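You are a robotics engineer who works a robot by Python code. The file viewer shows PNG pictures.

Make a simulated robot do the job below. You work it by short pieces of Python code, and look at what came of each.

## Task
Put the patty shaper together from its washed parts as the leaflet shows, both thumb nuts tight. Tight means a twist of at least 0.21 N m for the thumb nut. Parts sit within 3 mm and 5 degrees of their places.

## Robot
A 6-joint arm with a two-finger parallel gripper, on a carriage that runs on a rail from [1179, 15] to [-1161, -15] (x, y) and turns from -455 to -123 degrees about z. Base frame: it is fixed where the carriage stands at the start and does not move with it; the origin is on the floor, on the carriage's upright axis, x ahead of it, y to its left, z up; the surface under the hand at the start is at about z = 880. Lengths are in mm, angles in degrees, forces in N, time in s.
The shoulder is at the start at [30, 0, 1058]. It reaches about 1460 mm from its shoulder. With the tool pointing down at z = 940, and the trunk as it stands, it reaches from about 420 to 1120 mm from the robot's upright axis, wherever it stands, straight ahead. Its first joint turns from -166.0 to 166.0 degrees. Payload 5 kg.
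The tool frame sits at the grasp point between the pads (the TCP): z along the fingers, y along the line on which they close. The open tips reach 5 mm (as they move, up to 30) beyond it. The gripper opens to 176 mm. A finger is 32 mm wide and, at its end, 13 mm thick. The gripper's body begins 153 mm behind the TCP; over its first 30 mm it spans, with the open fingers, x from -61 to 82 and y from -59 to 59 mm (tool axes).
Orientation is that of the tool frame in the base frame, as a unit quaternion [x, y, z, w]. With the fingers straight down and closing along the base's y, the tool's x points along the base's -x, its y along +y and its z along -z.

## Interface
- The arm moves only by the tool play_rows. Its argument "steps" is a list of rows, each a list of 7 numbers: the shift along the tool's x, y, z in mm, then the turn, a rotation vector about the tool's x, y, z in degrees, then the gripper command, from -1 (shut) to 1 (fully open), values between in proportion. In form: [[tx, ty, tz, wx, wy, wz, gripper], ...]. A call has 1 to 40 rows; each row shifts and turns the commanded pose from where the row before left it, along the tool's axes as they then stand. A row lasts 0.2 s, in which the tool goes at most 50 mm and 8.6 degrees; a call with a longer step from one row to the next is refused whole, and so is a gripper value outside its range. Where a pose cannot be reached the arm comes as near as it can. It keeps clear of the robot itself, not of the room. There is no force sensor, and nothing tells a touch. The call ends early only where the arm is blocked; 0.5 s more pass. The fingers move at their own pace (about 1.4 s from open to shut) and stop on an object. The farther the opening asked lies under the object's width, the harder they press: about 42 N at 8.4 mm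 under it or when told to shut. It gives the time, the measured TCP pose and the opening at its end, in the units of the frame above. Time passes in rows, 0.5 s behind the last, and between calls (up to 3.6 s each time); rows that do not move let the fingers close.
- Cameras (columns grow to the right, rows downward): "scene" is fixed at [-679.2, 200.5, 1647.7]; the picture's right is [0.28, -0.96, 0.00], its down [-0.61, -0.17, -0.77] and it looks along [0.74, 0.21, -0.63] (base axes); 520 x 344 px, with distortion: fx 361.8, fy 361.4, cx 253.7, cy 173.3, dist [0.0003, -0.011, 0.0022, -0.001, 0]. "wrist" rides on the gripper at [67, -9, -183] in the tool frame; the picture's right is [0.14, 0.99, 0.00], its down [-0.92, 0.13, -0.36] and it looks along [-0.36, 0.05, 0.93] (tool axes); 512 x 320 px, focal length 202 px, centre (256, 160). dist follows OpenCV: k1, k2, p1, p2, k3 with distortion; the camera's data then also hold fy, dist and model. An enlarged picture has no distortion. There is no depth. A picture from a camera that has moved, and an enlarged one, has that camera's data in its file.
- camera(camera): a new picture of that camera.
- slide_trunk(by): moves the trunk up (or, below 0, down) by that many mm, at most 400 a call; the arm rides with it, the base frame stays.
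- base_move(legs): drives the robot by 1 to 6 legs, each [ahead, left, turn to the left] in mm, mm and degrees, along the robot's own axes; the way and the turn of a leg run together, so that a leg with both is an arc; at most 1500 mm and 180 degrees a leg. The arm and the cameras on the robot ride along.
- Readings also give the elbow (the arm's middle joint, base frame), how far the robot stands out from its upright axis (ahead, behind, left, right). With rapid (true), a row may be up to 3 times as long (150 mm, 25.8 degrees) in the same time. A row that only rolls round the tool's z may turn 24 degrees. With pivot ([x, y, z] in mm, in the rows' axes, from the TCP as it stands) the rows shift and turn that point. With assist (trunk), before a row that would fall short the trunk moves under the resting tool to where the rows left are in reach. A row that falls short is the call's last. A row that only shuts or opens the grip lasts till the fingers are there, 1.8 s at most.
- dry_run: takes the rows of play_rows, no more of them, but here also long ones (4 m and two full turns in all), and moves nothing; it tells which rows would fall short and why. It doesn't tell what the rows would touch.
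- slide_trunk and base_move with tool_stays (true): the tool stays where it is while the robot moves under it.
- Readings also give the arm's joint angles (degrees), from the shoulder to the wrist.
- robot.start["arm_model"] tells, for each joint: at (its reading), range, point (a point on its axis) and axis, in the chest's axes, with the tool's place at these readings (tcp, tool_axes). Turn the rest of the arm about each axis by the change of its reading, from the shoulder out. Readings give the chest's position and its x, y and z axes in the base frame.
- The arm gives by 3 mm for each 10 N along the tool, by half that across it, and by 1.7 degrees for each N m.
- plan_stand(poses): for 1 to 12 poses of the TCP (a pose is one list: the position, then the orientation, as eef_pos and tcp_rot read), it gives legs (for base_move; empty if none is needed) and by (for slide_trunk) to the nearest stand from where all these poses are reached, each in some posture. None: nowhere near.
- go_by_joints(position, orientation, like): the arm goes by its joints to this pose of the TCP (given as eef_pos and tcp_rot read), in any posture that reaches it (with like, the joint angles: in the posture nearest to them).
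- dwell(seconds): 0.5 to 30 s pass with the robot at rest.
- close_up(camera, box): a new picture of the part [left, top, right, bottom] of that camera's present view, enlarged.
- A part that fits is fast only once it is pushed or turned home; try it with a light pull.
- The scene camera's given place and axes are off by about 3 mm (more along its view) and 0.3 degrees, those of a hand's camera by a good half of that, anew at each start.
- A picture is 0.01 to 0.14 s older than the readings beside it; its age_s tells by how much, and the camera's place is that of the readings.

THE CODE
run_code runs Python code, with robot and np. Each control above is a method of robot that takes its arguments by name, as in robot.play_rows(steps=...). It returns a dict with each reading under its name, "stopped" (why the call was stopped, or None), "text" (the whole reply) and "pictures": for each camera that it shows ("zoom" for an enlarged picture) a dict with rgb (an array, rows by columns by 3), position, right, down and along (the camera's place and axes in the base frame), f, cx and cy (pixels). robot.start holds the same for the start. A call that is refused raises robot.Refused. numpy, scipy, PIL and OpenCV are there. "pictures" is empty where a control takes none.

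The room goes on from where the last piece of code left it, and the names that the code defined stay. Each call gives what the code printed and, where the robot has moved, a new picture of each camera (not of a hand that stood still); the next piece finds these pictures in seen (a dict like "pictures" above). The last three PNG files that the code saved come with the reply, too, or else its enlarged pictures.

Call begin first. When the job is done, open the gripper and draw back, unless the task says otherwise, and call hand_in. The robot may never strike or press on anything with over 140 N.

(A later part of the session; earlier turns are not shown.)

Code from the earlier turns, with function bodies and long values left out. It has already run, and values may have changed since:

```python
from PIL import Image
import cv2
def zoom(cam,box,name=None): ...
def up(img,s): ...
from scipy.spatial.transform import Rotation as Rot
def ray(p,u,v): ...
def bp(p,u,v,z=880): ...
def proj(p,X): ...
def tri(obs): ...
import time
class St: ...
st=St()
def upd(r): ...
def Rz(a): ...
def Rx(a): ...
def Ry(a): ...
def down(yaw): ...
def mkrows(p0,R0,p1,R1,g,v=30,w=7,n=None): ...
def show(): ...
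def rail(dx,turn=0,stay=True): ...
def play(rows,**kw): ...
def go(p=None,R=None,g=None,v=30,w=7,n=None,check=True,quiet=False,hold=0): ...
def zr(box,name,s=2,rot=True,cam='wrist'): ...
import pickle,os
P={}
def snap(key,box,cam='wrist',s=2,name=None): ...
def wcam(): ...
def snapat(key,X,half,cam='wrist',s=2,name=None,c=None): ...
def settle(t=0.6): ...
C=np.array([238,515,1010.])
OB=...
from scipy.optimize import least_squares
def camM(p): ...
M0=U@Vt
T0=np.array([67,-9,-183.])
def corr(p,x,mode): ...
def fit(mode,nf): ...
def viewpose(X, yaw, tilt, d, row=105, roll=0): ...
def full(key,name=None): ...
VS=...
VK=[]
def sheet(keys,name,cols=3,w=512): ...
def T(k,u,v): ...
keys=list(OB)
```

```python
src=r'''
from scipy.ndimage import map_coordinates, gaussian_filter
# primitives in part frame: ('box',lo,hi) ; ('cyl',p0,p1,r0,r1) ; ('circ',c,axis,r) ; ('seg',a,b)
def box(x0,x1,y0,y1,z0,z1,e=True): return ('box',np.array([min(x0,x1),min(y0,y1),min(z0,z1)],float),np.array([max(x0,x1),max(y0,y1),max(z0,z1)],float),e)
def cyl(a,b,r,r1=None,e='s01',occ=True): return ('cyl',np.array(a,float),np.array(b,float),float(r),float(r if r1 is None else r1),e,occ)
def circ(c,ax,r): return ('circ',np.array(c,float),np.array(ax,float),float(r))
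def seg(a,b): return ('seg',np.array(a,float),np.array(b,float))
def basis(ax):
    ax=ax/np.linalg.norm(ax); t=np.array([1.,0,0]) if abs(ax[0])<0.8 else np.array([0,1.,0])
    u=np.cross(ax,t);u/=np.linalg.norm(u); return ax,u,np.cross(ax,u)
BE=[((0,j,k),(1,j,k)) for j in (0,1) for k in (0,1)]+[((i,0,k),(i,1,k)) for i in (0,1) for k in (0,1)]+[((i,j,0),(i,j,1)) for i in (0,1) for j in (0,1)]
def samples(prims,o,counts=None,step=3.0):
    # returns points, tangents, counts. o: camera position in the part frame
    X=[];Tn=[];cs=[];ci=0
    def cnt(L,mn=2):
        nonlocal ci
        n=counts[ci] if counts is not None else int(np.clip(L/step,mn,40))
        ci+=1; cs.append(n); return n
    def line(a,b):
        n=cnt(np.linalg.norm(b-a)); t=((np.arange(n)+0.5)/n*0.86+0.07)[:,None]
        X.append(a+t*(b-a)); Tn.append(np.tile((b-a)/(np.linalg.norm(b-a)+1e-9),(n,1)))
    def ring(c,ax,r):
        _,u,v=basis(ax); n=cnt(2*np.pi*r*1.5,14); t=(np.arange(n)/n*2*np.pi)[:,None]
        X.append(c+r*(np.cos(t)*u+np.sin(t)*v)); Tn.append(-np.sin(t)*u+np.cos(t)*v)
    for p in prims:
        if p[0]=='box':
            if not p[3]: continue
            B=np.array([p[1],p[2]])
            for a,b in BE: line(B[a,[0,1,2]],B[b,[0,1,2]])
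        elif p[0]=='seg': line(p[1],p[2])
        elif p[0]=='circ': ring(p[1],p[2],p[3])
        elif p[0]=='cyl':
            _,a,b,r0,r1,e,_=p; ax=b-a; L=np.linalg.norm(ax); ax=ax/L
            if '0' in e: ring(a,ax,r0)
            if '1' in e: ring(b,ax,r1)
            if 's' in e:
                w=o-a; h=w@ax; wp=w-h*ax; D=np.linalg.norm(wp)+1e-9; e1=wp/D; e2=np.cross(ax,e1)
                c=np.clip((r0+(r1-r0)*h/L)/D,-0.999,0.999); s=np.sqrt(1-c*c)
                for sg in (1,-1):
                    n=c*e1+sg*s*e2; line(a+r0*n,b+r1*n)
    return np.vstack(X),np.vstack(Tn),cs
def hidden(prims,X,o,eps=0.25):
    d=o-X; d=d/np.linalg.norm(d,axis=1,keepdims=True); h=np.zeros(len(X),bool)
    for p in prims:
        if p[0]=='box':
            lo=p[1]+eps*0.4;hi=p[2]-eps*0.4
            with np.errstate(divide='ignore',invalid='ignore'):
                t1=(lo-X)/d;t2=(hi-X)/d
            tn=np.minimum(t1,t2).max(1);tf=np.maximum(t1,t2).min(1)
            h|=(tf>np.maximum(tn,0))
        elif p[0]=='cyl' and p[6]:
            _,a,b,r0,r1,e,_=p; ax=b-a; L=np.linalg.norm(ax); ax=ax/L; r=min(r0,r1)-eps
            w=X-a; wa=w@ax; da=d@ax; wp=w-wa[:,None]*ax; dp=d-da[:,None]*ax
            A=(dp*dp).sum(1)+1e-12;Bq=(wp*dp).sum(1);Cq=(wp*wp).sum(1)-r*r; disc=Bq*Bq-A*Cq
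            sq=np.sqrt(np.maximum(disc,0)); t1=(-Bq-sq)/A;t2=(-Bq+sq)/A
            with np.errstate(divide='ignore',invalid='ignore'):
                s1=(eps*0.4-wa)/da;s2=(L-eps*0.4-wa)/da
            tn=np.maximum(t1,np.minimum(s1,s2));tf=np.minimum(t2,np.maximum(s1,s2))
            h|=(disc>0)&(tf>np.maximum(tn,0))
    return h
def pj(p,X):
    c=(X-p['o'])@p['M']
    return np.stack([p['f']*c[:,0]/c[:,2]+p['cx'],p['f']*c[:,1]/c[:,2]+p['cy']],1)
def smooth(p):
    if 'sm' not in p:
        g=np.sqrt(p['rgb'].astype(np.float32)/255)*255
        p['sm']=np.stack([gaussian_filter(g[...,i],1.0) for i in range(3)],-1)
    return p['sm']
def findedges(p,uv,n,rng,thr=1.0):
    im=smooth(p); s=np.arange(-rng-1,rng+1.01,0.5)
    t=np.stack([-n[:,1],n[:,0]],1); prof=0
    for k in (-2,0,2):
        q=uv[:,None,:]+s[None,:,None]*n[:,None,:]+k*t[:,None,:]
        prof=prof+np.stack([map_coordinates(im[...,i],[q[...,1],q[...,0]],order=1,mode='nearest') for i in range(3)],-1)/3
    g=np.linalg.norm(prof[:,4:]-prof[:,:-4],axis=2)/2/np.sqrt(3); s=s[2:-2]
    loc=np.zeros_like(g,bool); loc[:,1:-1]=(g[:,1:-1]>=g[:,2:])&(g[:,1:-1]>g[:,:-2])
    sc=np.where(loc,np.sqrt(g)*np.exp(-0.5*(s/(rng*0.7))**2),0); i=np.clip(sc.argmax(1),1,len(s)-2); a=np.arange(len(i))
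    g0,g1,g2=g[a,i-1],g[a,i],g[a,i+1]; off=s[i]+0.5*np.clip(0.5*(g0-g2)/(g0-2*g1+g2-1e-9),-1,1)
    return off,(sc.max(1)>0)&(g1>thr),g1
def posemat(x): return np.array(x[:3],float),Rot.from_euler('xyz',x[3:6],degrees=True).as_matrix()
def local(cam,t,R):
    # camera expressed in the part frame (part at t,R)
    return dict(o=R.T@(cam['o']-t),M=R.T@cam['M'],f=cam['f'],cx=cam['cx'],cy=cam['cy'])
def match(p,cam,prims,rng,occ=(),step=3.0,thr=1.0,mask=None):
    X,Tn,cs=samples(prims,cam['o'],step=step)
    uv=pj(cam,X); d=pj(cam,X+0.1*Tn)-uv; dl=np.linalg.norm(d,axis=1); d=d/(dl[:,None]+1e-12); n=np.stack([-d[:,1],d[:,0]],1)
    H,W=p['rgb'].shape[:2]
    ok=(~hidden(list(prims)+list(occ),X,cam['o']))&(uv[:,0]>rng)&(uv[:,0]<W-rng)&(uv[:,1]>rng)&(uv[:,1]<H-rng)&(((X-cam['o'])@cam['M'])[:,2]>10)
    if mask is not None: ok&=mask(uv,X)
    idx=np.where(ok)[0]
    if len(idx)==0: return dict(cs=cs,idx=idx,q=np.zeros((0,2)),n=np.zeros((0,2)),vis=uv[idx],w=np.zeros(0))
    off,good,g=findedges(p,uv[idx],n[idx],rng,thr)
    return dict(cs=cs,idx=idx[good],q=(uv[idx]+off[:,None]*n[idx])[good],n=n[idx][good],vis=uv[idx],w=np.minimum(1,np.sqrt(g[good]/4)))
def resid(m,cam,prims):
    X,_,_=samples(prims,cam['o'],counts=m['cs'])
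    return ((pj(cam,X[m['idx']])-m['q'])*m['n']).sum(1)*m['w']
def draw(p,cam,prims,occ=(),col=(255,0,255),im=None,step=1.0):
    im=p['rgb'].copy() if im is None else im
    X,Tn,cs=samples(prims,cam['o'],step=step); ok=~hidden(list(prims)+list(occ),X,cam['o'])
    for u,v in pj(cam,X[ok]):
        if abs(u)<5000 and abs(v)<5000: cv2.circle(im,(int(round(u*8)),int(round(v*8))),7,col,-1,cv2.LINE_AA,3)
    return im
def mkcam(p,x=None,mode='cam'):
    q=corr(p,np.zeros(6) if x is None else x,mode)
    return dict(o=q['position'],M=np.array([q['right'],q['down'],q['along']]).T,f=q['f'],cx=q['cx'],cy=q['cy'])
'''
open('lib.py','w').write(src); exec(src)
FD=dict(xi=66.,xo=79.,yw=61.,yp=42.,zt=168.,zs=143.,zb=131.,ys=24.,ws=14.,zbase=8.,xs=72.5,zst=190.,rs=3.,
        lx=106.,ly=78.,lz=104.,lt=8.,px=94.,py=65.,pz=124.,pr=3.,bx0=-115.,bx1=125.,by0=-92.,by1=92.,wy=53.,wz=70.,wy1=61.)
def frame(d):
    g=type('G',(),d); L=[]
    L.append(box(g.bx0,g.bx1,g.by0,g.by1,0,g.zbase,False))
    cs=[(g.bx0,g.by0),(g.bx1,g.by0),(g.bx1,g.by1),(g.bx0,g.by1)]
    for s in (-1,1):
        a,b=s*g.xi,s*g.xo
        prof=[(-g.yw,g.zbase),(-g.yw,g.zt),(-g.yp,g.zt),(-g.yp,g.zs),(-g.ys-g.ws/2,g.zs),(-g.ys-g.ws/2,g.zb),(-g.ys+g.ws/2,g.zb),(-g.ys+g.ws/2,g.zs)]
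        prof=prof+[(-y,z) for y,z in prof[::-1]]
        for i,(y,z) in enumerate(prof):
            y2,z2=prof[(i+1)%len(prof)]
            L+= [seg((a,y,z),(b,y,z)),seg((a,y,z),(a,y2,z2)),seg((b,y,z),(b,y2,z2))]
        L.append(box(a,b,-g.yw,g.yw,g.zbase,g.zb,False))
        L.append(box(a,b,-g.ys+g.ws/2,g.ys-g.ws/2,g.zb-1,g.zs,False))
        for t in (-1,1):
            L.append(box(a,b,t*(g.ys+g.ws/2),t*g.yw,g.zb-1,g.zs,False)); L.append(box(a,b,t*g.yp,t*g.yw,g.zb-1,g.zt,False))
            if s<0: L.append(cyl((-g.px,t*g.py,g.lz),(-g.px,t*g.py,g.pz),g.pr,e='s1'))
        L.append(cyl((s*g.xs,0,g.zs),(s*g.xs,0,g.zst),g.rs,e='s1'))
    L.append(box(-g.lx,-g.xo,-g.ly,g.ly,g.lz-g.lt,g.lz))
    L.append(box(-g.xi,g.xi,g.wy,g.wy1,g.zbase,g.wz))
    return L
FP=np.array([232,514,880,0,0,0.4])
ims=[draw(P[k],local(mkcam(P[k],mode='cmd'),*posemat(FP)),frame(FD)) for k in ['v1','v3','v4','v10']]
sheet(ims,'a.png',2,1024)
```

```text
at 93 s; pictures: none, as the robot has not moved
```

View /workdir/runs/start0/a.png

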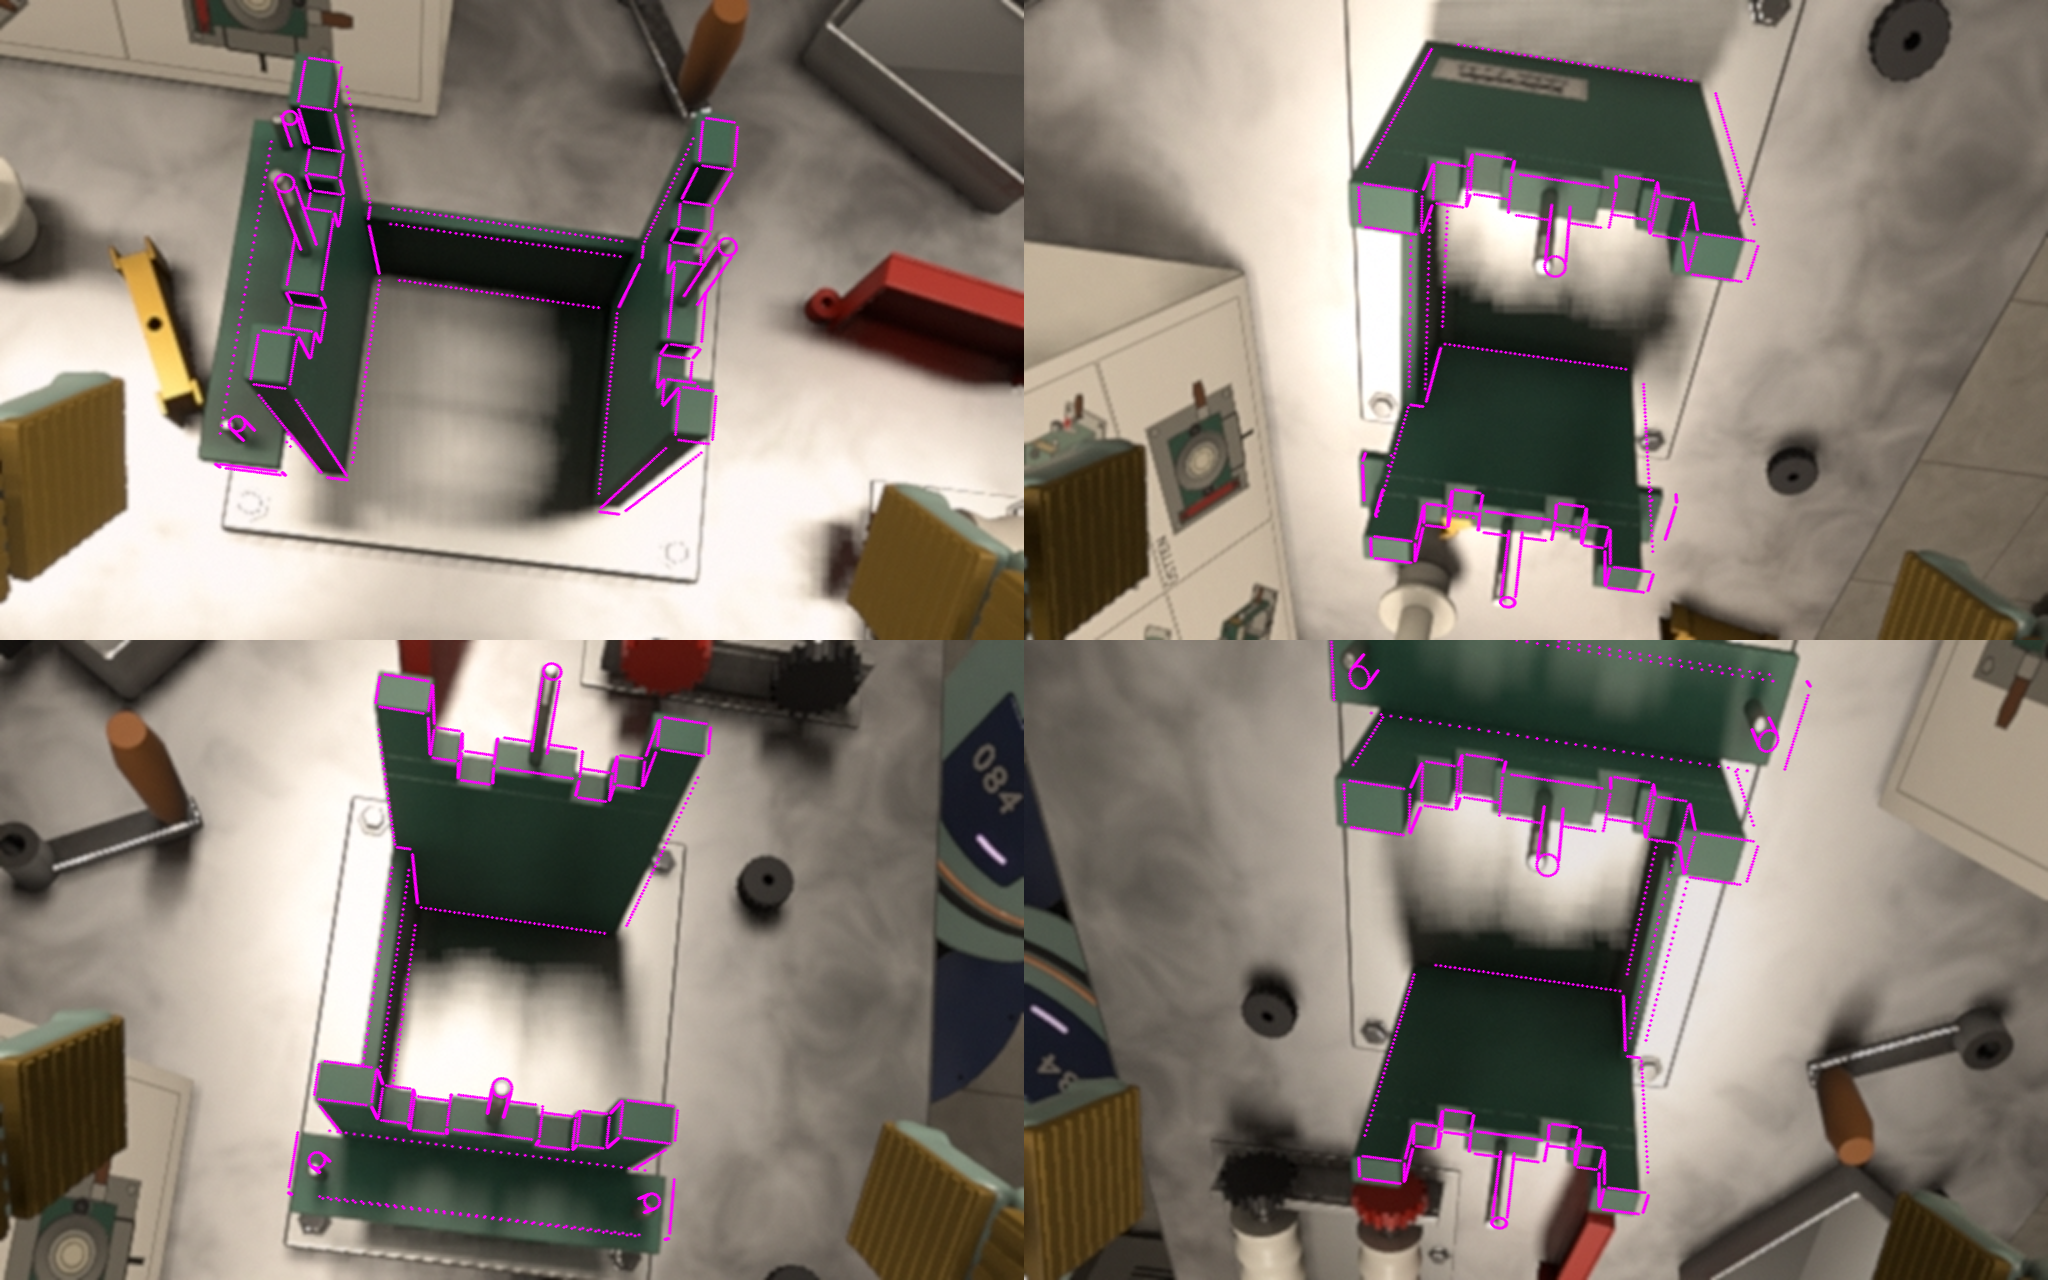

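```python
src2=r'''
def pert(cam,dx):
    c=dict(cam); c['o']=cam['o']+dx[:3]; c['M']=Rot.from_rotvec(np.radians(dx[3:6])).as_matrix()@cam['M']; return c
def rw(r,c): return 1/np.sqrt(1+(r/c)**2)
def fitcam(p,cam,prims,rngs=(14,10,7,5,3,3),occ=(),mask=None,prior=None,step=3.0):
    # refine the camera's pose in the part frame
    for rng in rngs:
        m=match(p,cam,prims,rng,occ,step=step,mask=mask)
        X=samples(prims,cam['o'],counts=m['cs'])[0][m['idx']]
        f=lambda dx:((pj(pert(cam,dx),X)-m['q'])*m['n']).sum(1)*m['w']
        s=least_squares(f,np.zeros(6),loss='cauchy',f_scale=rng/5)
        cam=pert(cam,s.x)
    return cam,np.median(np.abs(s.fun)),len(s.fun)
'''
open('lib.py','a').write(src2); exec(src2)
FD.update(lx=112,ly=76,pz=120,lz=101,wy=54,wz=76)
AK=VK+['m0','m1','m2','m3']
CAM={}
t=time.time()
for k in AK:
    CAM[k],e,n=fitcam(P[k],local(mkcam(P[k],mode='cmd'),*posemat(FP)),frame(FD),rngs=(18,14,10,7,5)); print(k,round(e,2),n,end='; ')
print(time.time()-t)
names=['xi','xo','yw','yp','zt','zs','zb','ys','ws','zst','rs','lx','ly','lz','lt','px','py','pz','pr','wy','wz','wy1']
def joint(rng):
    global FD
    pr=frame(FD); ms={k:match(P[k],CAM[k],pr,rng) for k in AK}
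    prs=[frame({**FD,n:FD[n]+0.05}) for n in names]
    N=len(names)+6*len(AK); H=np.eye(N)*1e-3; g=np.zeros(N); allr=[]
    for i,k in enumerate(AK):
        m=ms[k];r=resid(m,CAM[k],pr); J=np.zeros((len(r),N))
        for j,q in enumerate(prs): J[:,j]=(resid(m,CAM[k],q)-r)/0.05
        for j in range(6):
            d=np.zeros(6);d[j]=0.01; J[:,len(names)+6*i+j]=(resid(m,pert(CAM[k],d),pr)-r)/0.01
        w=rw(r,rng/5)**2; H+=J.T@(J*w[:,None]); g+=J.T@(r*w); allr+=list(r)
    d=-np.linalg.solve(H,g)
    FD={**FD,**{n:FD[n]+d[j] for j,n in enumerate(names)}}
    for i,k in enumerate(AK): CAM[k]=pert(CAM[k],d[len(names)+6*i:len(names)+6*i+6])
    print(rng,np.median(np.abs(allr)),{n:round(float(FD[n]),1) for n in names})
for rng in (10,8,6,5,4,3,3): joint(rng)
print(time.time()-t)
ims=[draw(P[k],CAM[k],frame(FD)) for k in ['v1','v3','v4','v10']]
sheet(ims,'a.png',2,768)
```

```text
v0 0.7 921; v1 1.07 903; v2 0.82 923; v3 1.17 767; v4 0.96 812; v5 1.24 867; v6 0.86 834; v7 1.21 921; v8 0.75 923; v9 0.92 826; v10 1.12 696; v11 1.15 797; m0 1.68 856; m1 1.24 712; m2 1.08 858; m3 1.08 875; 6.265456438064575
10 1.2988813783849051 {'xi': 65.9, 'xo': 79.1, 'yw': 60.1, 'yp': 41.0, 'zt': 167.8, 'zs': 139.9, 'zb': 127.8, 'ys': 23.5, 'ws': 14.0, 'zst': 187.9, 'rs': 2.8, 'lx': 112.4, 'ly': 76.3, 'lz': 99.1, 'lt': 5.4, 'px': 94.1, 'py': 65.0, 'pz': 118.2, 'pr': 2.7, 'wy': 53.1, 'wz': 72.4, 'wy1': 60.4}
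8 0.7073370177516536 {'xi': 65.9, 'xo': 79.1, 'yw': 59.9, 'yp': 40.8, 'zt': 167.8, 'zs': 139.0, 'zb': 126.7, 'ys': 23.3, 'ws': 14.0, 'zst': 187.6, 'rs': 2.8, 'lx': 112.6, 'ly': 76.4, 'lz': 98.3, 'lt': 4.5, 'px': 94.4, 'py': 65.2, 'pz': 117.2, 'pr': 2.3, 'wy': 52.8, 'wz': 71.0, 'wy1': 60.3}
6 0.5407219456970613 {'xi': 65.8, 'xo': 79.2, 'yw': 59.9, 'yp': 40.7, 'zt': 167.7, 'zs': 138.7, 'zb': 126.4, 'ys': 23.2, 'ws': 13.9, 'zst': 187.5, 'rs': 2.8, 'lx': 112.6, 'ly': 76.5, 'lz': 98.0, 'lt': 4.2, 'px': 94.6, 'py': 65.4, 'pz': 116.5, 'pr': 2.1, 'wy': 52.8, 'wz': 70.5, 'wy1': 60.2}
5 0.49248882917560266 {'xi': 65.8, 'xo': 79.2, 'yw': 59.8, 'yp': 40.7, 'zt': 167.7, 'zs': 138.6, 'zb': 126.2, 'ys': 23.2, 'ws': 13.9, 'zst': 187.5, 'rs': 2.8, 'lx': 112.7, 'ly': 76.5, 'lz': 97.9, 'lt': 4.0, 'px': 94.8, 'py': 65.5, 'pz': 116.1, 'pr': 2.0, 'wy': 52.8, 'wz': 70.3, 'wy1': 60.2}
4 0.4766247139936711 {'xi': 65.8, 'xo': 79.2, 'yw': 59.8, 'yp': 40.7, 'zt': 167.6, 'zs': 138.5, 'zb': 126.1, 'ys': 23.2, 'ws': 13.9, 'zst': 187.5, 'rs': 2.8, 'lx': 112.7, 'ly': 76.5, 'lz': 97.9, 'lt': 4.1, 'px': 94.8, 'py': 65.6, 'pz': 115.9, 'pr': 2.0, 'wy': 52.8, 'wz': 70.3, 'wy1': 60.2}
3 0.4585661983706594 {'xi': 65.8, 'xo': 79.2, 'yw': 59.8, 'yp': 40.7, 'zt': 167.6, 'zs': 138.5, 'zb': 126.0, 'ys': 23.2, 'ws': 13.9, 'zst': 187.6, 'rs': 2.8, 'lx': 112.6, 'ly': 76.5, 'lz': 97.9, 'lt': 4.3, 'px': 94.9, 'py': 65.6, 'pz': 115.9, 'pr': 1.9, 'wy': 52.8, 'wz': 70.2, 'wy1': 60.2}
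3 0.4484402132745226 {'xi': 65.8, 'xo': 79.2, 'yw': 59.8, 'yp': 40.8, 'zt': 167.6, 'zs': 138.5, 'zb': 126.0, 'ys': 23.2, 'ws': 13.9, 'zst': 187.6, 'rs': 2.8, 'lx': 112.6, 'ly': 76.4, 'lz': 97.9, 'lt': 4.4, 'px': 94.9, 'py': 65.6, 'pz': 115.9, 'pr': 1.9, 'wy': 52.8, 'wz': 70.2, 'wy1': 60.2}
27.666645526885986
at 93 s; pictures: a.png
```

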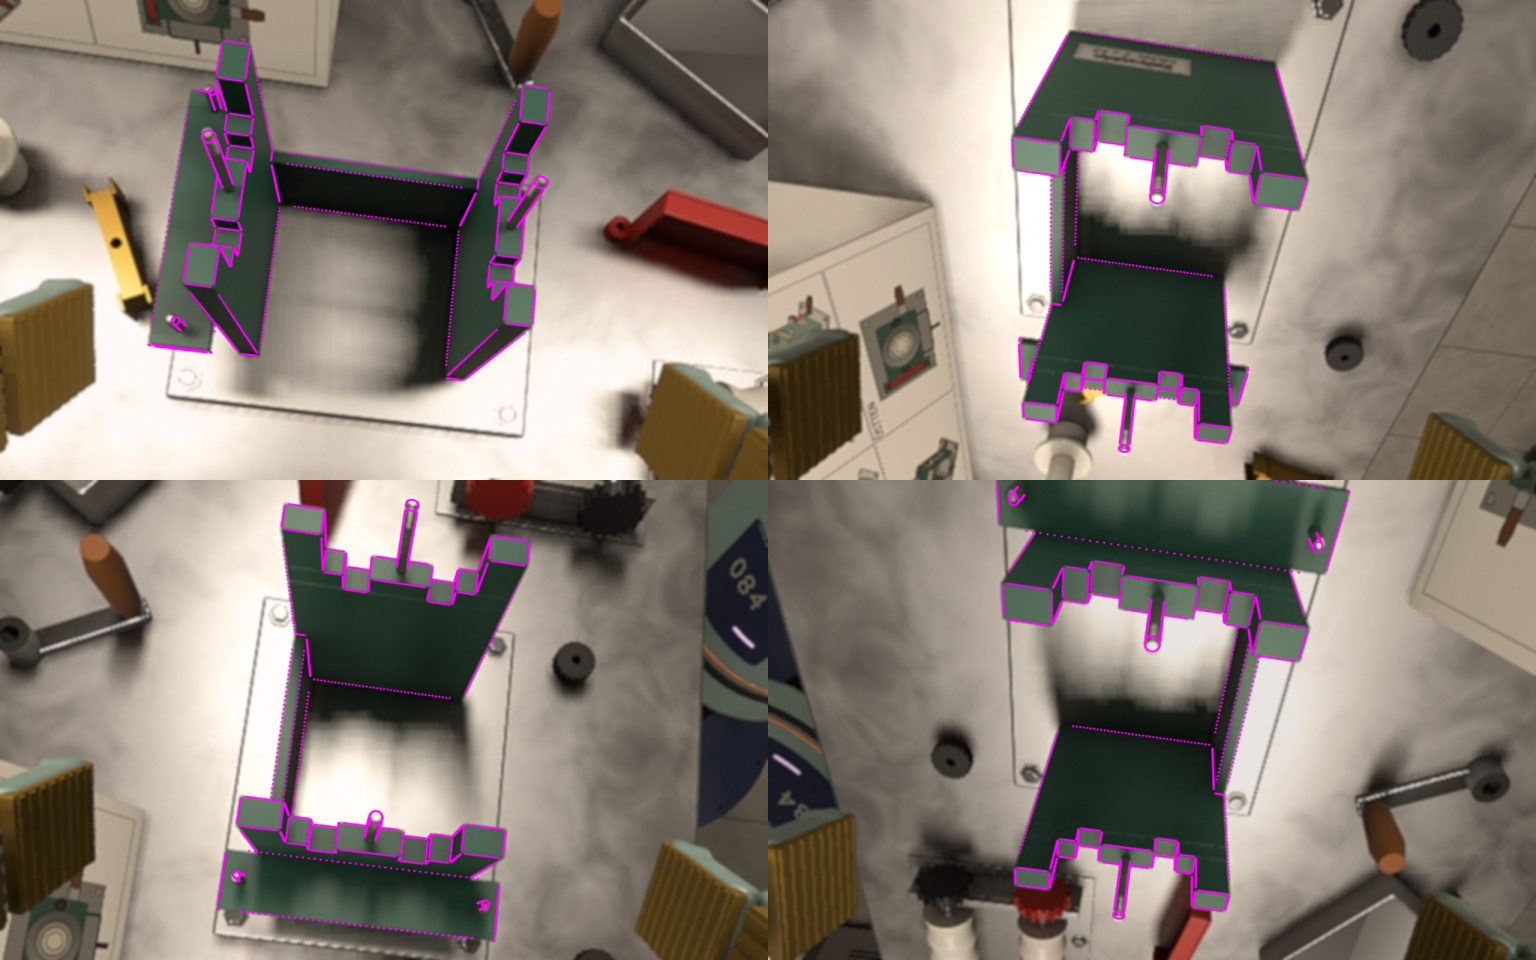

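```python
def handeye(mode,AK,verbose=True,wrot=4):
    def res(z):
        t,R=posemat(z[6:12]); sc=z[12]; r=[]
        for k in AK:
            c=mkcam(P[k],z[:6],mode); o=t+sc*R@CAM[k]['o']; M=R@CAM[k]['M']
            # compare at the TCP
            a=c['o']+c['M']@(M0.T@-T0); b=o+M@(M0.T@-T0)
            r.append(np.r_[a-b,wrot*np.degrees(Rot.from_matrix(c['M']@M.T).as_rotvec())])
        return np.array(r)
    s=least_squares(lambda z:res(z).ravel(),np.r_[np.zeros(6),FP,1.0])
    r=res(s.x); r[:,3:]/=wrot
    print(mode,s.x,round(s.x[12],4),'rms',np.sqrt((r**2).mean(0)))
    if verbose: print(r)
    return s.x
for mode in ['cam','tcp','cmd']: handeye(mode,AK)
```

```text
cam [  1.88  -1.11   7.65   0.07   0.23  -0.18 231.74 513.35 884.05   0.06   0.11   0.81   0.98] 0.9796 rms [0.59 0.66 0.59 0.22 0.12 0.06]
[[-0.17  0.96 -0.07 -0.42 -0.03 -0.12]
 [-0.18  0.84  0.13  0.33  0.08  0.04]
 [-0.03  0.72  1.21 -0.27 -0.04  0.07]
 [ 0.31  0.03 -0.18  0.1  -0.07 -0.02]
 [-0.12  0.27 -0.26  0.01 -0.26  0.01]
 [-0.94 -0.34  0.93  0.24 -0.11  0.01]
 [-1.23 -0.48 -0.35  0.28 -0.03 -0.  ]
 [ 0.47  0.24 -0.23  0.    0.09  0.13]
 [ 0.14  0.62 -0.54 -0.45 -0.03 -0.09]
 [ 0.46  0.04  0.4   0.2  -0.08 -0.07]
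 [ 0.2  -0.55  0.38 -0.02 -0.25 -0.02]
 [-0.77  0.71 -0.82 -0.    0.13 -0.03]
 [ 1.09 -1.45 -0.19 -0.03  0.05  0.07]
 [ 0.37 -0.31 -0.89  0.07  0.15 -0.04]
 [-0.31 -0.48  0.85 -0.05  0.11  0.04]
 [ 0.71 -0.82 -0.36  0.1   0.06  0.01]]
tcp [  2.03  -0.76   6.71   0.09   0.15  -0.05 232.47 513.45 882.98   0.08   0.11   0.77   0.98] 0.982 rms [0.96 0.6  0.72 0.19 0.13 0.08]
[[ 1.56 -0.16  1.68 -0.34  0.01 -0.09]
 [ 0.88  0.32 -0.29  0.29 -0.08 -0.01]
 [-0.58  0.73  0.94 -0.34 -0.01  0.06]
 [ 0.05 -0.03 -0.23 -0.01  0.02 -0.01]
 [-0.94  0.67  0.01  0.03 -0.44  0.12]
 [-0.93 -0.66 -0.65  0.15 -0.08  0.03]
 [-0.98 -0.63 -0.07  0.22  0.05 -0.06]
 [ 2.27 -0.99 -0.22 -0.02  0.08  0.11]
 [-0.76  0.34 -0.23 -0.36 -0.04 -0.04]
 [ 0.49 -1.2   0.25  0.21 -0.06 -0.08]
 [ 0.9   0.79  0.01 -0.04 -0.15 -0.01]
 [-0.93  0.09 -0.15 -0.09  0.05 -0.1 ]
 [-0.19  0.71  1.07  0.04  0.08 -0.01]
 [-0.22 -0.32 -1.58 -0.04  0.06  0.17]
 [ 0.28  0.12  0.    0.05 -0.04 -0.02]
 [-0.91  0.2  -0.53 -0.02  0.14  0.02]]
cmd [  1.45  -1.77  10.57   0.07   0.37  -0.26 232.22 514.03 884.31   0.09  -0.16   0.98   0.97] 0.9701 rms [1.11 0.73 0.87 0.22 0.17 0.14]
[[-2.16  1.17  0.39 -0.1  -0.11  0.23]
 [ 1.77  0.46  0.55  0.36  0.13  0.17]
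 [-0.14  0.29  1.2  -0.24 -0.05 -0.1 ]
 [-0.04  0.2  -0.25  0.26  0.09 -0.22]
 [-0.4  -1.75  0.51 -0.06 -0.16 -0.11]
 [ 0.49  0.36 -1.06  0.08 -0.2   0.16]
 [ 0.73  0.18  0.36  0.04 -0.17 -0.09]
 [-2.11 -0.56  0.46  0.12  0.31  0.01]
 [ 0.56 -0.15 -2.69 -0.57  0.17  0.16]
 [-0.83  0.18 -0.57  0.07 -0.06 -0.25]
 [ 0.01  0.5   0.33 -0.14 -0.29 -0.06]
 [-1.29 -1.33 -0.19  0.02 -0.06 -0.11]
 [ 0.92  0.54  0.84  0.18  0.15 -0.11]
 [ 1.64  0.04 -0.13  0.3   0.1   0.  ]
 [ 0.32  0.6   0.    0.02  0.11 -0.07]
 [ 0.53 -0.73  0.26 -0.04  0.28  0.08]]
at 93 s; pictures: none, as the robot has not moved
```

```python
VS2=[(0,0,560),(0,20,500),(90,0,600),(90,25,520),(90,-20,480),(180,0,540),(180,-20,500),(180,20,280),(180,0,285),(90,0,285)]
for i,v in enumerate(VS2):
    p,R=viewpose(C,*v)
    assert p[2]>1100,p
    try:
        go(p,R,hold=2,quiet=True,v=25)
    except RuntimeError as e:
        print('skip',v,e); continue
    settle(); show()
    k='w%d'%i
    snapat(k,C+[0,0,-10],min(150,125*340/v[2])); os.remove(k+'.png')
    CAM[k],e,n=fitcam(P[k],local(mkcam(P[k],mode='cam'),*posemat(FP)),frame(FD),rngs=(18,14,10,7,5,4,3,3)); print(k,round(e,2),n)
    AK.append(k)
for mode in ['cam','tcp','cmd']: handeye(mode,AK,mode=='cam')
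```

```text
t 96.5 p [ 249.2  515.1 1384.9] err [ 2.43 -0.9   0.99] rerr [-0.11, 0.34, -0.23] open 176.0 J [1.7, 8.0, 0.0, 84.7, 0.3, 87.2, 127.4] stop None
w0 0.43 869
t 99.0 p [ 145.3  516.1 1311.5] err [ 0.67 -0.76  1.08] rerr [0.25, 0.3, -0.07] open 176.0 J [-11.5, 22.1, 0.0, 75.4, -12.6, 97.6, 140.6] stop None
w1 0.43 776
t 102.9 p [ 238.7  518.2 1424.4] err [ 1.13 -1.41  0.71] rerr [0.24, 0.41, 0.16] open 176.0 J [1.0, 9.1, 0.0, 78.5, 0.2, 92.0, 37.8] stop None
w2 0.47 950
t 105.6 p [ 236.3  385.1 1317.9] err [-0.12 -0.41 -0.39] rerr [-0.01, 0.3, 0.15] open 176.0 J [-21.9, -6.6, 0.0, 112.8, -24.3, 62.8, 69.8] stop None
w3 0.53 910
t 109.0 p [ 237.1  630.5 1278. ] err [ 1.25 -1.23 -2.75] rerr [-0.03, 0.17, 0.05] open 176.0 J [10.8, 27.1, 0.0, 71.3, 9.5, 99.3, 27.9] stop None
w4 0.4 916
t 113.0 p [ 231.5  512.9 1362.8] err [ 4.35 -0.81 -1.22] rerr [0.0, 0.34, 0.11] open 176.0 J [0.3, 8.8, 0.0, 86.3, 0.4, 84.8, -51.6] stop None
w5 0.41 937
t 115.7 p [ 119.   509.  1299.6] err [ 2.58 -4.14 -0.55] rerr [-0.21, -0.04, -0.15] open 176.0 J [-13.2, 23.9, 0.0, 74.0, -12.1, 98.0, -37.9] stop None
w6 0.44 858
t 118.7 p [ 234.6  509.  1112.4] err [-0.45 -1.   -0.25] rerr [0.09, 0.15, -0.13] open 176.0 J [9.5, 9.9, 0.0, 119.8, 25.9, 43.0, -78.6] stop None
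w7 0.4 802
t 120.6 p [ 202.   508.6 1110.9] err [ 1.37 -1.47  0.47] rerr [0.11, 0.11, 0.0] open 176.0 J [-2.2, 15.7, 0.0, 108.7, 0.0, 55.5, -48.9] stop None
w8 0.42 849
t 124.2 p [ 234.4  550.8 1110.7] err [ 1.33 -1.57  0.27] rerr [-0.16, 0.32, 0.16] open 176.0 J [2.6, 16.7, 0.0, 107.0, 0.5, 56.3, 35.8] stop None
w9 0.45 871
cam [  2.17  -0.11   4.68   0.09   0.16  -0.09 231.66 513.19 881.97   0.02   0.09   0.7    0.99] 0.9907 rms [0.73 0.85 0.78 0.21 0.13 0.06]
[[-0.1   0.64  0.04 -0.36 -0.03 -0.13]
 [ 0.17  1.06  0.09  0.39  0.18  0.07]
 [-0.18  0.47  1.31 -0.22 -0.04  0.06]
 [-0.    0.03 -0.07  0.12 -0.08 -0.03]
 [ 0.14  0.01 -0.21  0.13 -0.26  0.04]
 [-1.09 -0.12  1.12  0.25 -0.1   0.  ]
 [-1.13 -0.15 -0.13  0.29  0.   -0.01]
 [ 0.42  0.41 -1.23  0.01  0.07  0.13]
 [-0.02  0.44 -0.61 -0.43 -0.09 -0.07]
 [ 0.8   0.3   0.51  0.23 -0.04 -0.07]
 [ 0.66 -0.55  0.52  0.03 -0.21 -0.03]
 [-0.96  0.98 -0.93 -0.05  0.17 -0.01]
 [ 1.02 -1.22  0.02 -0.02  0.03  0.06]
 [ 0.38 -0.1  -0.72  0.07  0.19 -0.04]
 [-0.17 -0.67  1.04  0.02  0.11  0.04]
 [ 0.99 -0.82 -0.21  0.16  0.11  0.01]
 [-1.52 -0.21  0.16  0.01 -0.29  0.08]
 [ 0.78 -0.31 -0.03 -0.05 -0.17  0.04]
 [ 0.49  0.31  1.23  0.15  0.13 -0.01]
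 [-0.46 -2.78 -0.18  0.36  0.01  0.02]
 [ 0.64  0.65 -1.68 -0.48 -0.06  0.01]
 [ 1.08  0.3  -1.18 -0.1   0.07 -0.08]
 [-0.85  1.99  0.08 -0.1  -0.15  0.04]
 [-0.16 -0.58  0.01  0.02 -0.07 -0.03]
 [ 0.13 -0.08  1.37 -0.05  0.02 -0.07]
 [-1.06  0.   -0.32 -0.05  0.16  0.13]]
tcp [  2.01   0.04   4.74   0.11   0.12  -0.02 232.37 513.3  881.71   0.06   0.07   0.71   0.99] 0.9892 rms [1.01 0.68 0.84 0.19 0.13 0.08]
cmd [  1.88   0.09   4.74   0.12   0.27  -0.13 232.07 513.98 881.3    0.03  -0.16   0.83   0.99] 0.9898 rms [1.13 1.12 0.99 0.22 0.16 0.15]
at 124 s; pictures: scene, wrist, 165_zoom.png, 170_zoom.png, 175_zoom.png
```

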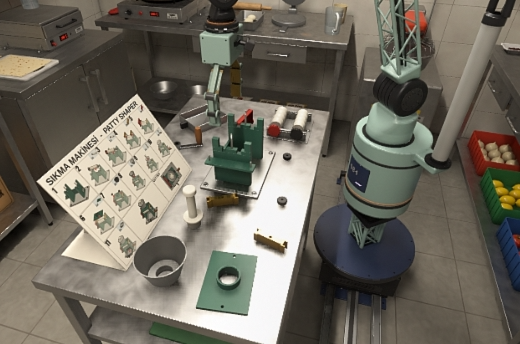

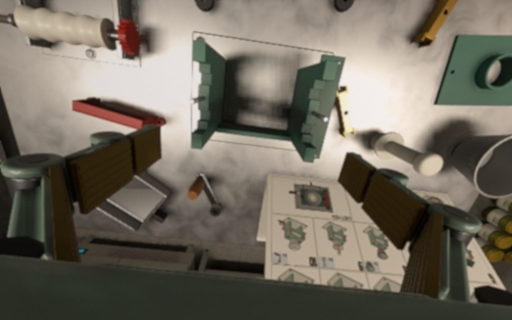

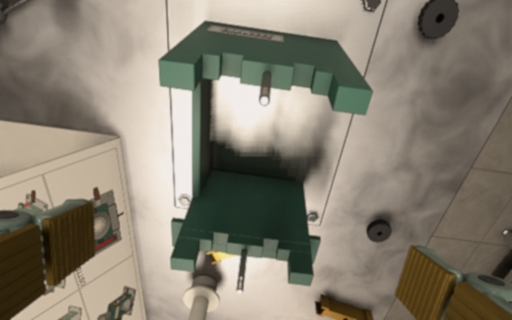

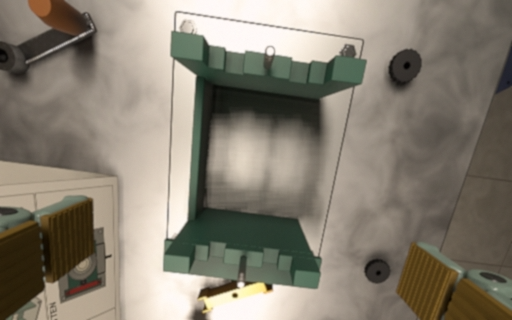

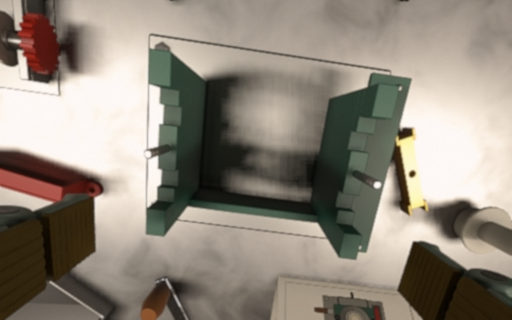

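```python
src3=r'''
def smooth(p):
    if 'sm' not in p:
        g=p['rgb'].astype(np.float32)
        p['sm']=np.stack([gaussian_filter(g[...,i],1.0) for i in range(3)],-1)
    return p['sm']
def sgn(p,m):
    im=smooth(p).sum(2); a=m['q']+2.5*m['n']; b=m['q']-2.5*m['n']
    return np.tanh((map_coordinates(im,[a[:,1],a[:,0]],order=1,mode='nearest')-map_coordinates(im,[b[:,1],b[:,0]],order=1,mode='nearest'))/150)
'''
open('lib.py','a').write(src3); exec(src3)
for k in P: P[k].pop('sm',None)
HE=np.array([2.1,0,4.7,0.1,0.14,-0.06]); FP=np.array([232,513.3,881.8,0,0,0.7]); EX=np.array([0.,0.])
FD={n:v*0.99 for n,v in FD.items()}; FD['zbase']=8.; FD['lt']=8; FD['pr']=2.8
for k in AK: CAM[k]=dict(CAM[k],o=CAM[k]['o']*0.99)
names=['xi','xo','xs','yw','yp','zt','zs','zb','ys','ws','zst','rs','lx','ly','lz','lt','px','py','pz','pr','wy','wz','wy1']
TC=M0.T@-T0
def prior(k,cam,HE,FP,mode):
    t,R=posemat(FP); c=mkcam(P[k],HE,mode); o=t+R@cam['o']; M=R@cam['M']
    return np.r_[(c['o']+c['M']@TC-o-M@TC),np.degrees(Rot.from_matrix(c['M']@M.T).as_rotvec())]
SG={'cam':np.r_[[0.8]*3,[0.1]*3],'tcp':np.r_[[1.0]*3,[0.12]*3]}
def joint2(rng,freef=True):
    global FD,HE,FP,EX
    pr=frame(FD); prs=[frame({**FD,n:FD[n]+0.05}) for n in names]
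    n0=len(names); n1=n0+14; N=n1+6*len(AK); H=np.eye(N)*1e-4; g=np.zeros(N); allr=[]; pri=[]
    for i,k in enumerate(AK):
        cam=dict(CAM[k],f=P[k]['f']*(1+EX[0]/100))
        m=match(P[k],cam,pr,rng); sg=sgn(P[k],m)*m['w']
        r=resid(m,cam,pr); J=np.zeros((len(r),N))
        for j,q in enumerate(prs): J[:,j]=(resid(m,cam,q)-r)/0.05
        for j in range(6):
            d=np.zeros(6);d[j]=0.01; J[:,n1+6*i+j]=(resid(m,pert(cam,d),pr)-r)/0.01
        J[:,n0+12]=(resid(m,dict(cam,f=cam['f']*1.0001),pr)-r)/0.01
        J[:,n0+13]=sg; r=r+sg*EX[1]
        w=rw(r,rng/5)**2/1.5**2; H+=J.T@(J*w[:,None]); g+=J.T@(r*w); allr+=list(r)
        for mode in SG:
            r=prior(k,cam,HE,FP,mode); J=np.zeros((6,N))
            if mode=='cam': pri.append(r)
            for j in range(6):
                d=np.zeros(6);d[j]=0.01
                J[:,n1+6*i+j]=(prior(k,pert(cam,d),HE,FP,mode)-r)/0.01
                J[:,n0+j]=(prior(k,cam,HE+d,FP,mode)-r)/0.01
                J[:,n0+6+j]=(prior(k,cam,HE,FP+d,mode)-r)/0.01
            w=1/SG[mode]**2; H+=J.T@(J*w[:,None]); g+=J.T@(r*w)
    if not freef: H[n0+12,n0+12]+=1e6; g[n0+12]+=1e6*EX[0]
    d=-np.linalg.solve(H,g); sd=np.sqrt(np.diag(np.linalg.inv(H)))
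    FD={**FD,**{n:FD[n]+d[j] for j,n in enumerate(names)}}; HE=HE+d[n0:n0+6]; FP=FP+d[n0+6:n0+12]; EX=EX+d[n0+12:n0+14]
    for i,k in enumerate(AK): CAM[k]=pert(CAM[k],d[n1+6*i:n1+6*i+6])
    print(rng,round(np.median(np.abs(allr)),3),'HE',HE,'FP',FP,'EX',EX,'rms',np.sqrt((np.array(pri)**2).mean(0)))
    return sd[n0:n1]
for rng in (5,4,3,3,3): sd=joint2(rng)
print(sd,{n:round(float(FD[n]),1) for n in names})
for rng in (3,3,3): sd=joint2(rng,False)
print(sd,{n:round(float(FD[n]),1) for n in names})
```

```text
5 0.45 HE [ 1.97  0.15  3.53  0.    0.17 -0.1 ] FP [232.05 513.18 883.09   0.01   0.05   0.75] EX [-0.39 -0.02] rms [0.76 0.9  0.96 0.22 0.16 0.07]
4 0.377 HE [ 1.93  0.18  3.22 -0.02  0.17 -0.09] FP [232.07 513.17 883.32   0.01   0.04   0.75] EX [-0.48 -0.09] rms [0.61 0.68 0.76 0.1  0.08 0.06]
3 0.359 HE [ 1.9   0.19  3.08 -0.03  0.18 -0.1 ] FP [232.08 513.17 883.45   0.01   0.04   0.75] EX [-0.51 -0.17] rms [0.59 0.64 0.74 0.08 0.07 0.06]
3 0.349 HE [ 1.88  0.19  3.01 -0.04  0.18 -0.1 ] FP [232.09 513.17 883.49   0.01   0.04   0.76] EX [-0.51 -0.23] rms [0.58 0.62 0.72 0.07 0.07 0.06]
3 0.345 HE [ 1.86  0.19  2.97 -0.04  0.18 -0.1 ] FP [232.1  513.17 883.5    0.01   0.03   0.76] EX [-0.51 -0.26] rms [0.58 0.61 0.72 0.07 0.07 0.06]
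[0.16 0.25 0.62 0.02 0.03 0.05 0.15 0.15 0.45 0.02 0.02 0.05 0.08 0.03] {'xi': 65.5, 'xo': 78.9, 'xs': 72.2, 'yw': 59.7, 'yp': 40.5, 'zt': 166.4, 'zs': 137.6, 'zb': 125.2, 'ys': 23.0, 'ws': 13.6, 'zst': 186.1, 'rs': 2.9, 'lx': 112.2, 'ly': 76.1, 'lz': 97.6, 'lt': 5.7, 'px': 95.0, 'py': 65.5, 'pz': 115.0, 'pr': 2.6, 'wy': 52.6, 'wz': 70.7, 'wy1': 59.9}
3 0.343 HE [ 1.85  0.16  3.16  0.04  0.19 -0.09] FP [232.12 513.18 883.63   0.01   0.03   0.76] EX [-0.  -0.3] rms [0.58 0.61 0.72 0.07 0.07 0.06]
3 0.346 HE [ 1.84  0.17  3.1   0.04  0.19 -0.1 ] FP [232.13 513.18 883.69   0.01   0.03   0.76] EX [-0.   -0.32] rms [0.58 0.61 0.72 0.08 0.06 0.06]
3 0.345 HE [ 1.83  0.18  3.07  0.04  0.19 -0.1 ] FP [232.13 513.18 883.7    0.01   0.03   0.76] EX [-0.   -0.33] rms [0.58 0.61 0.72 0.08 0.06 0.06]
[0.16 0.25 0.61 0.02 0.03 0.05 0.15 0.15 0.45 0.02 0.02 0.05 0.   0.03] {'xi': 65.2, 'xo': 78.5, 'xs': 71.9, 'yw': 59.5, 'yp': 40.3, 'zt': 165.9, 'zs': 137.2, 'zb': 124.9, 'ys': 23.0, 'ws': 13.4, 'zst': 185.9, 'rs': 2.9, 'lx': 111.7, 'ly': 75.8, 'lz': 97.3, 'lt': 5.7, 'px': 94.7, 'py': 65.2, 'pz': 114.9, 'pr': 2.5, 'wy': 52.3, 'wz': 70.5, 'wy1': 59.7}
at 124 s; pictures: none, as the robot has not moved
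```

```python
FD['zbase']=8.
FT,FR=posemat([FP[0],FP[1],FP[2],0,0,FP[5]]); FY=FP[5]
def F2W(X): return FT+FR@np.array(X,float)
def W2F(X): return FR.T@(np.array(X,float)-FT)
go([300,520,1200],down(90))
rail(200); print(st.r['robot x, y, heading'],st.p)
RK=np.array([532,400,930.])
def look(key,X,yaw,tilt,d,half=110,roll=0,row=105,v=25):
    p,R=viewpose(X,yaw,tilt,d,row,roll); go(p,R,hold=2,quiet=True,v=v); settle(); show()
    return snapat(key,X,half)
look('r0',RK,90,0,330)
look('r1',RK,90,30,330)
look('r2',RK,180,30,330)
```

```text
t 125.5 p [ 299.4  519.1 1201.3] err [-0.6 -0.9  1.3] rerr [0.0, 0.81, 0.16] open 176.0 J [6.0, 7.9, 0.0, 107.5, 0.7, 64.1, 32.4] stop None
[838.1, 11.0, 128.7] [ 300.2  518.8 1201.9]
t 133.3 p [ 529.5  433.2 1074.3] err [ 1.79  0.51 -0.88] rerr [-0.08, -0.08, 0.16] open 176.0 J [2.6, 6.8, 0.0, 126.5, -0.1, 46.7, 36.1] stop None
t 135.4 p [ 527.9  357.9 1070.8] err [ 0.19  2.18 -1.27] rerr [-0.0, 0.11, 0.2] open 176.0 J [-22.9, -2.9, 0.0, 146.0, -53.1, 33.2, 106.0] stop None
would fall short: row 1, 2, 3, 4, 5, 6, 7, 8, 9, 10, 11, 12, 13 (row 1: joint 3 at its end (1 is at the shoulder); short by 3.0 mm and 3.0 degrees; another posture of the arm reaches the last pose; with assist the robot looks for a place from which the rows are in reach)
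Traceback (most recent call last):
  File "code24", line 14, in <module>
    look('r2',RK,180,30,330)
    ~~~~^^^^^^^^^^^^^^^^^^^^
  File "code24", line 10, in look
    p,R=viewpose(X,yaw,tilt,d,row,roll); go(p,R,hold=2,quiet=True,v=v); settle(); show()
                                         ~~^^^^^^^^^^^^^^^^^^^^^^^^^^^
  File "code7", line 15, in go
    if 'would fall short' in t: print(t); raise RuntimeError('unreachable')
                                          ^^^^^^^^^^^^^^^^^^^^^^^^^^^^^^^^^
RuntimeError: unreachable
at 135 s; pictures: scene, wrist, r0.png, r1.png
```

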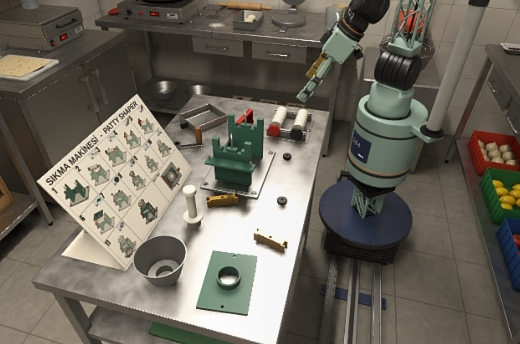

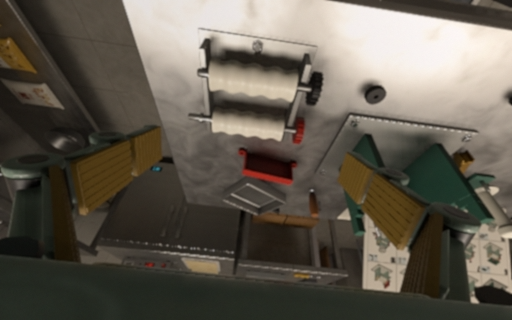

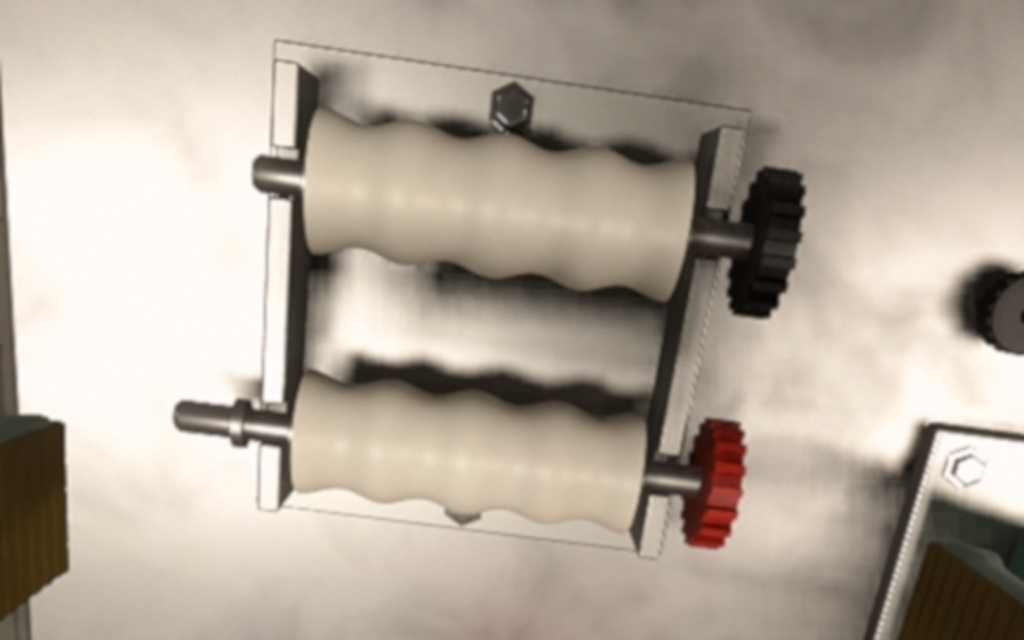

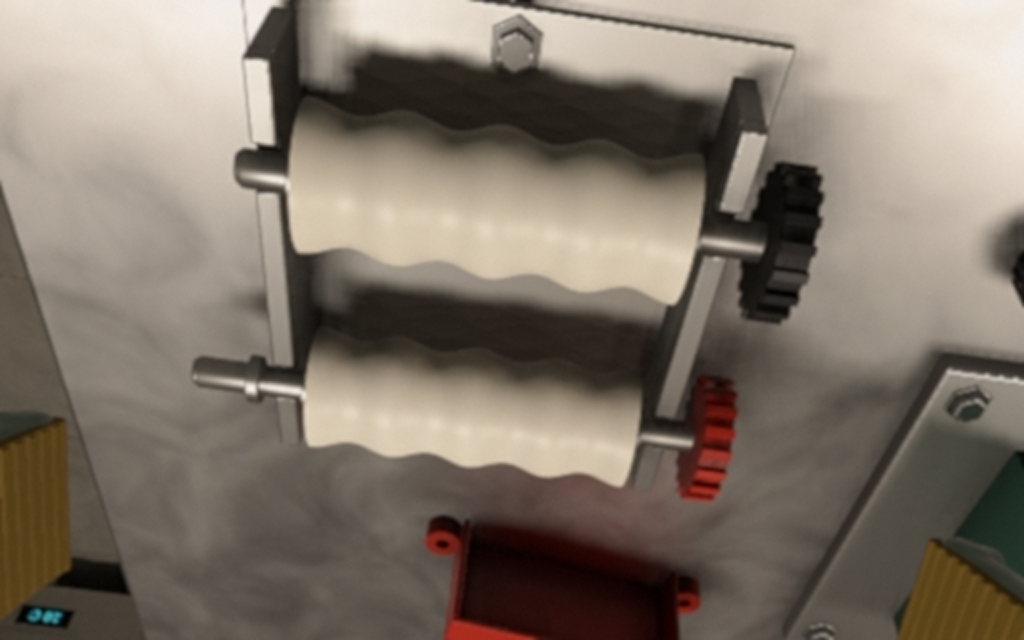

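```python
look('r2',RK,0,25,330)
look('r3',RK+[0,0,0],0,-15,300)
go([460,430,1100],down(0),hold=2); settle()
GK=[]
for op in (176,120,70,44,20,0):
    go(g=op/88-1,hold=6,quiet=True); settle(); 
    k='g%d'%op; GK.append(k)
    p=snap(k,[140,100,372,245] if op>100 else [196,112,316,187]); p['open']=st.open; os.remove(k+'.png')
    p=snapat('s'+k,st.p+[0,0,20],44,cam='scene'); p['open']=st.open; os.remove('s'+k+'.png')
    print(op,st.open,st.p)
sheet(GK,'a.png',2,768)
```

```text
t 139.3 p [ 501.2  404.8 1073.4] err [ 0.93  0.51 -1.99] rerr [-0.14, -0.07, 0.09] open 176.0 J [-12.3, 15.9, 0.0, 118.1, -16.6, 66.9, 150.4] stop None
t 141.6 p [ 598.5  407.3 1031. ] err [ 2.06  2.58 -1.15] rerr [0.13, -0.07, 0.1] open 176.0 J [18.7, 3.2, 0.0, 140.3, 25.8, 34.0, 88.7] stop None
t 143.4 p [ 462.2  429.8 1099.5] err [ 2.2 -0.2 -0.5] rerr [0.0, -0.23, 0.11] open 176.0 J [-3.6, 8.6, 0.0, 120.4, -0.2, 51.2, 132.4] stop None
176 176.0 [ 462.2  429.7 1099.5]
120 120.1 [ 462.2  429.7 1099.5]
70 70.4 [ 462.2  429.7 1099.5]
44 44.3 [ 462.2  429.7 1099.5]
20 20.0 [ 462.2  429.7 1099.5]
0 0.0 [ 462.2  429.7 1099.5]
at 159 s; pictures: scene, wrist, r2.png, r3.png, a.png
```

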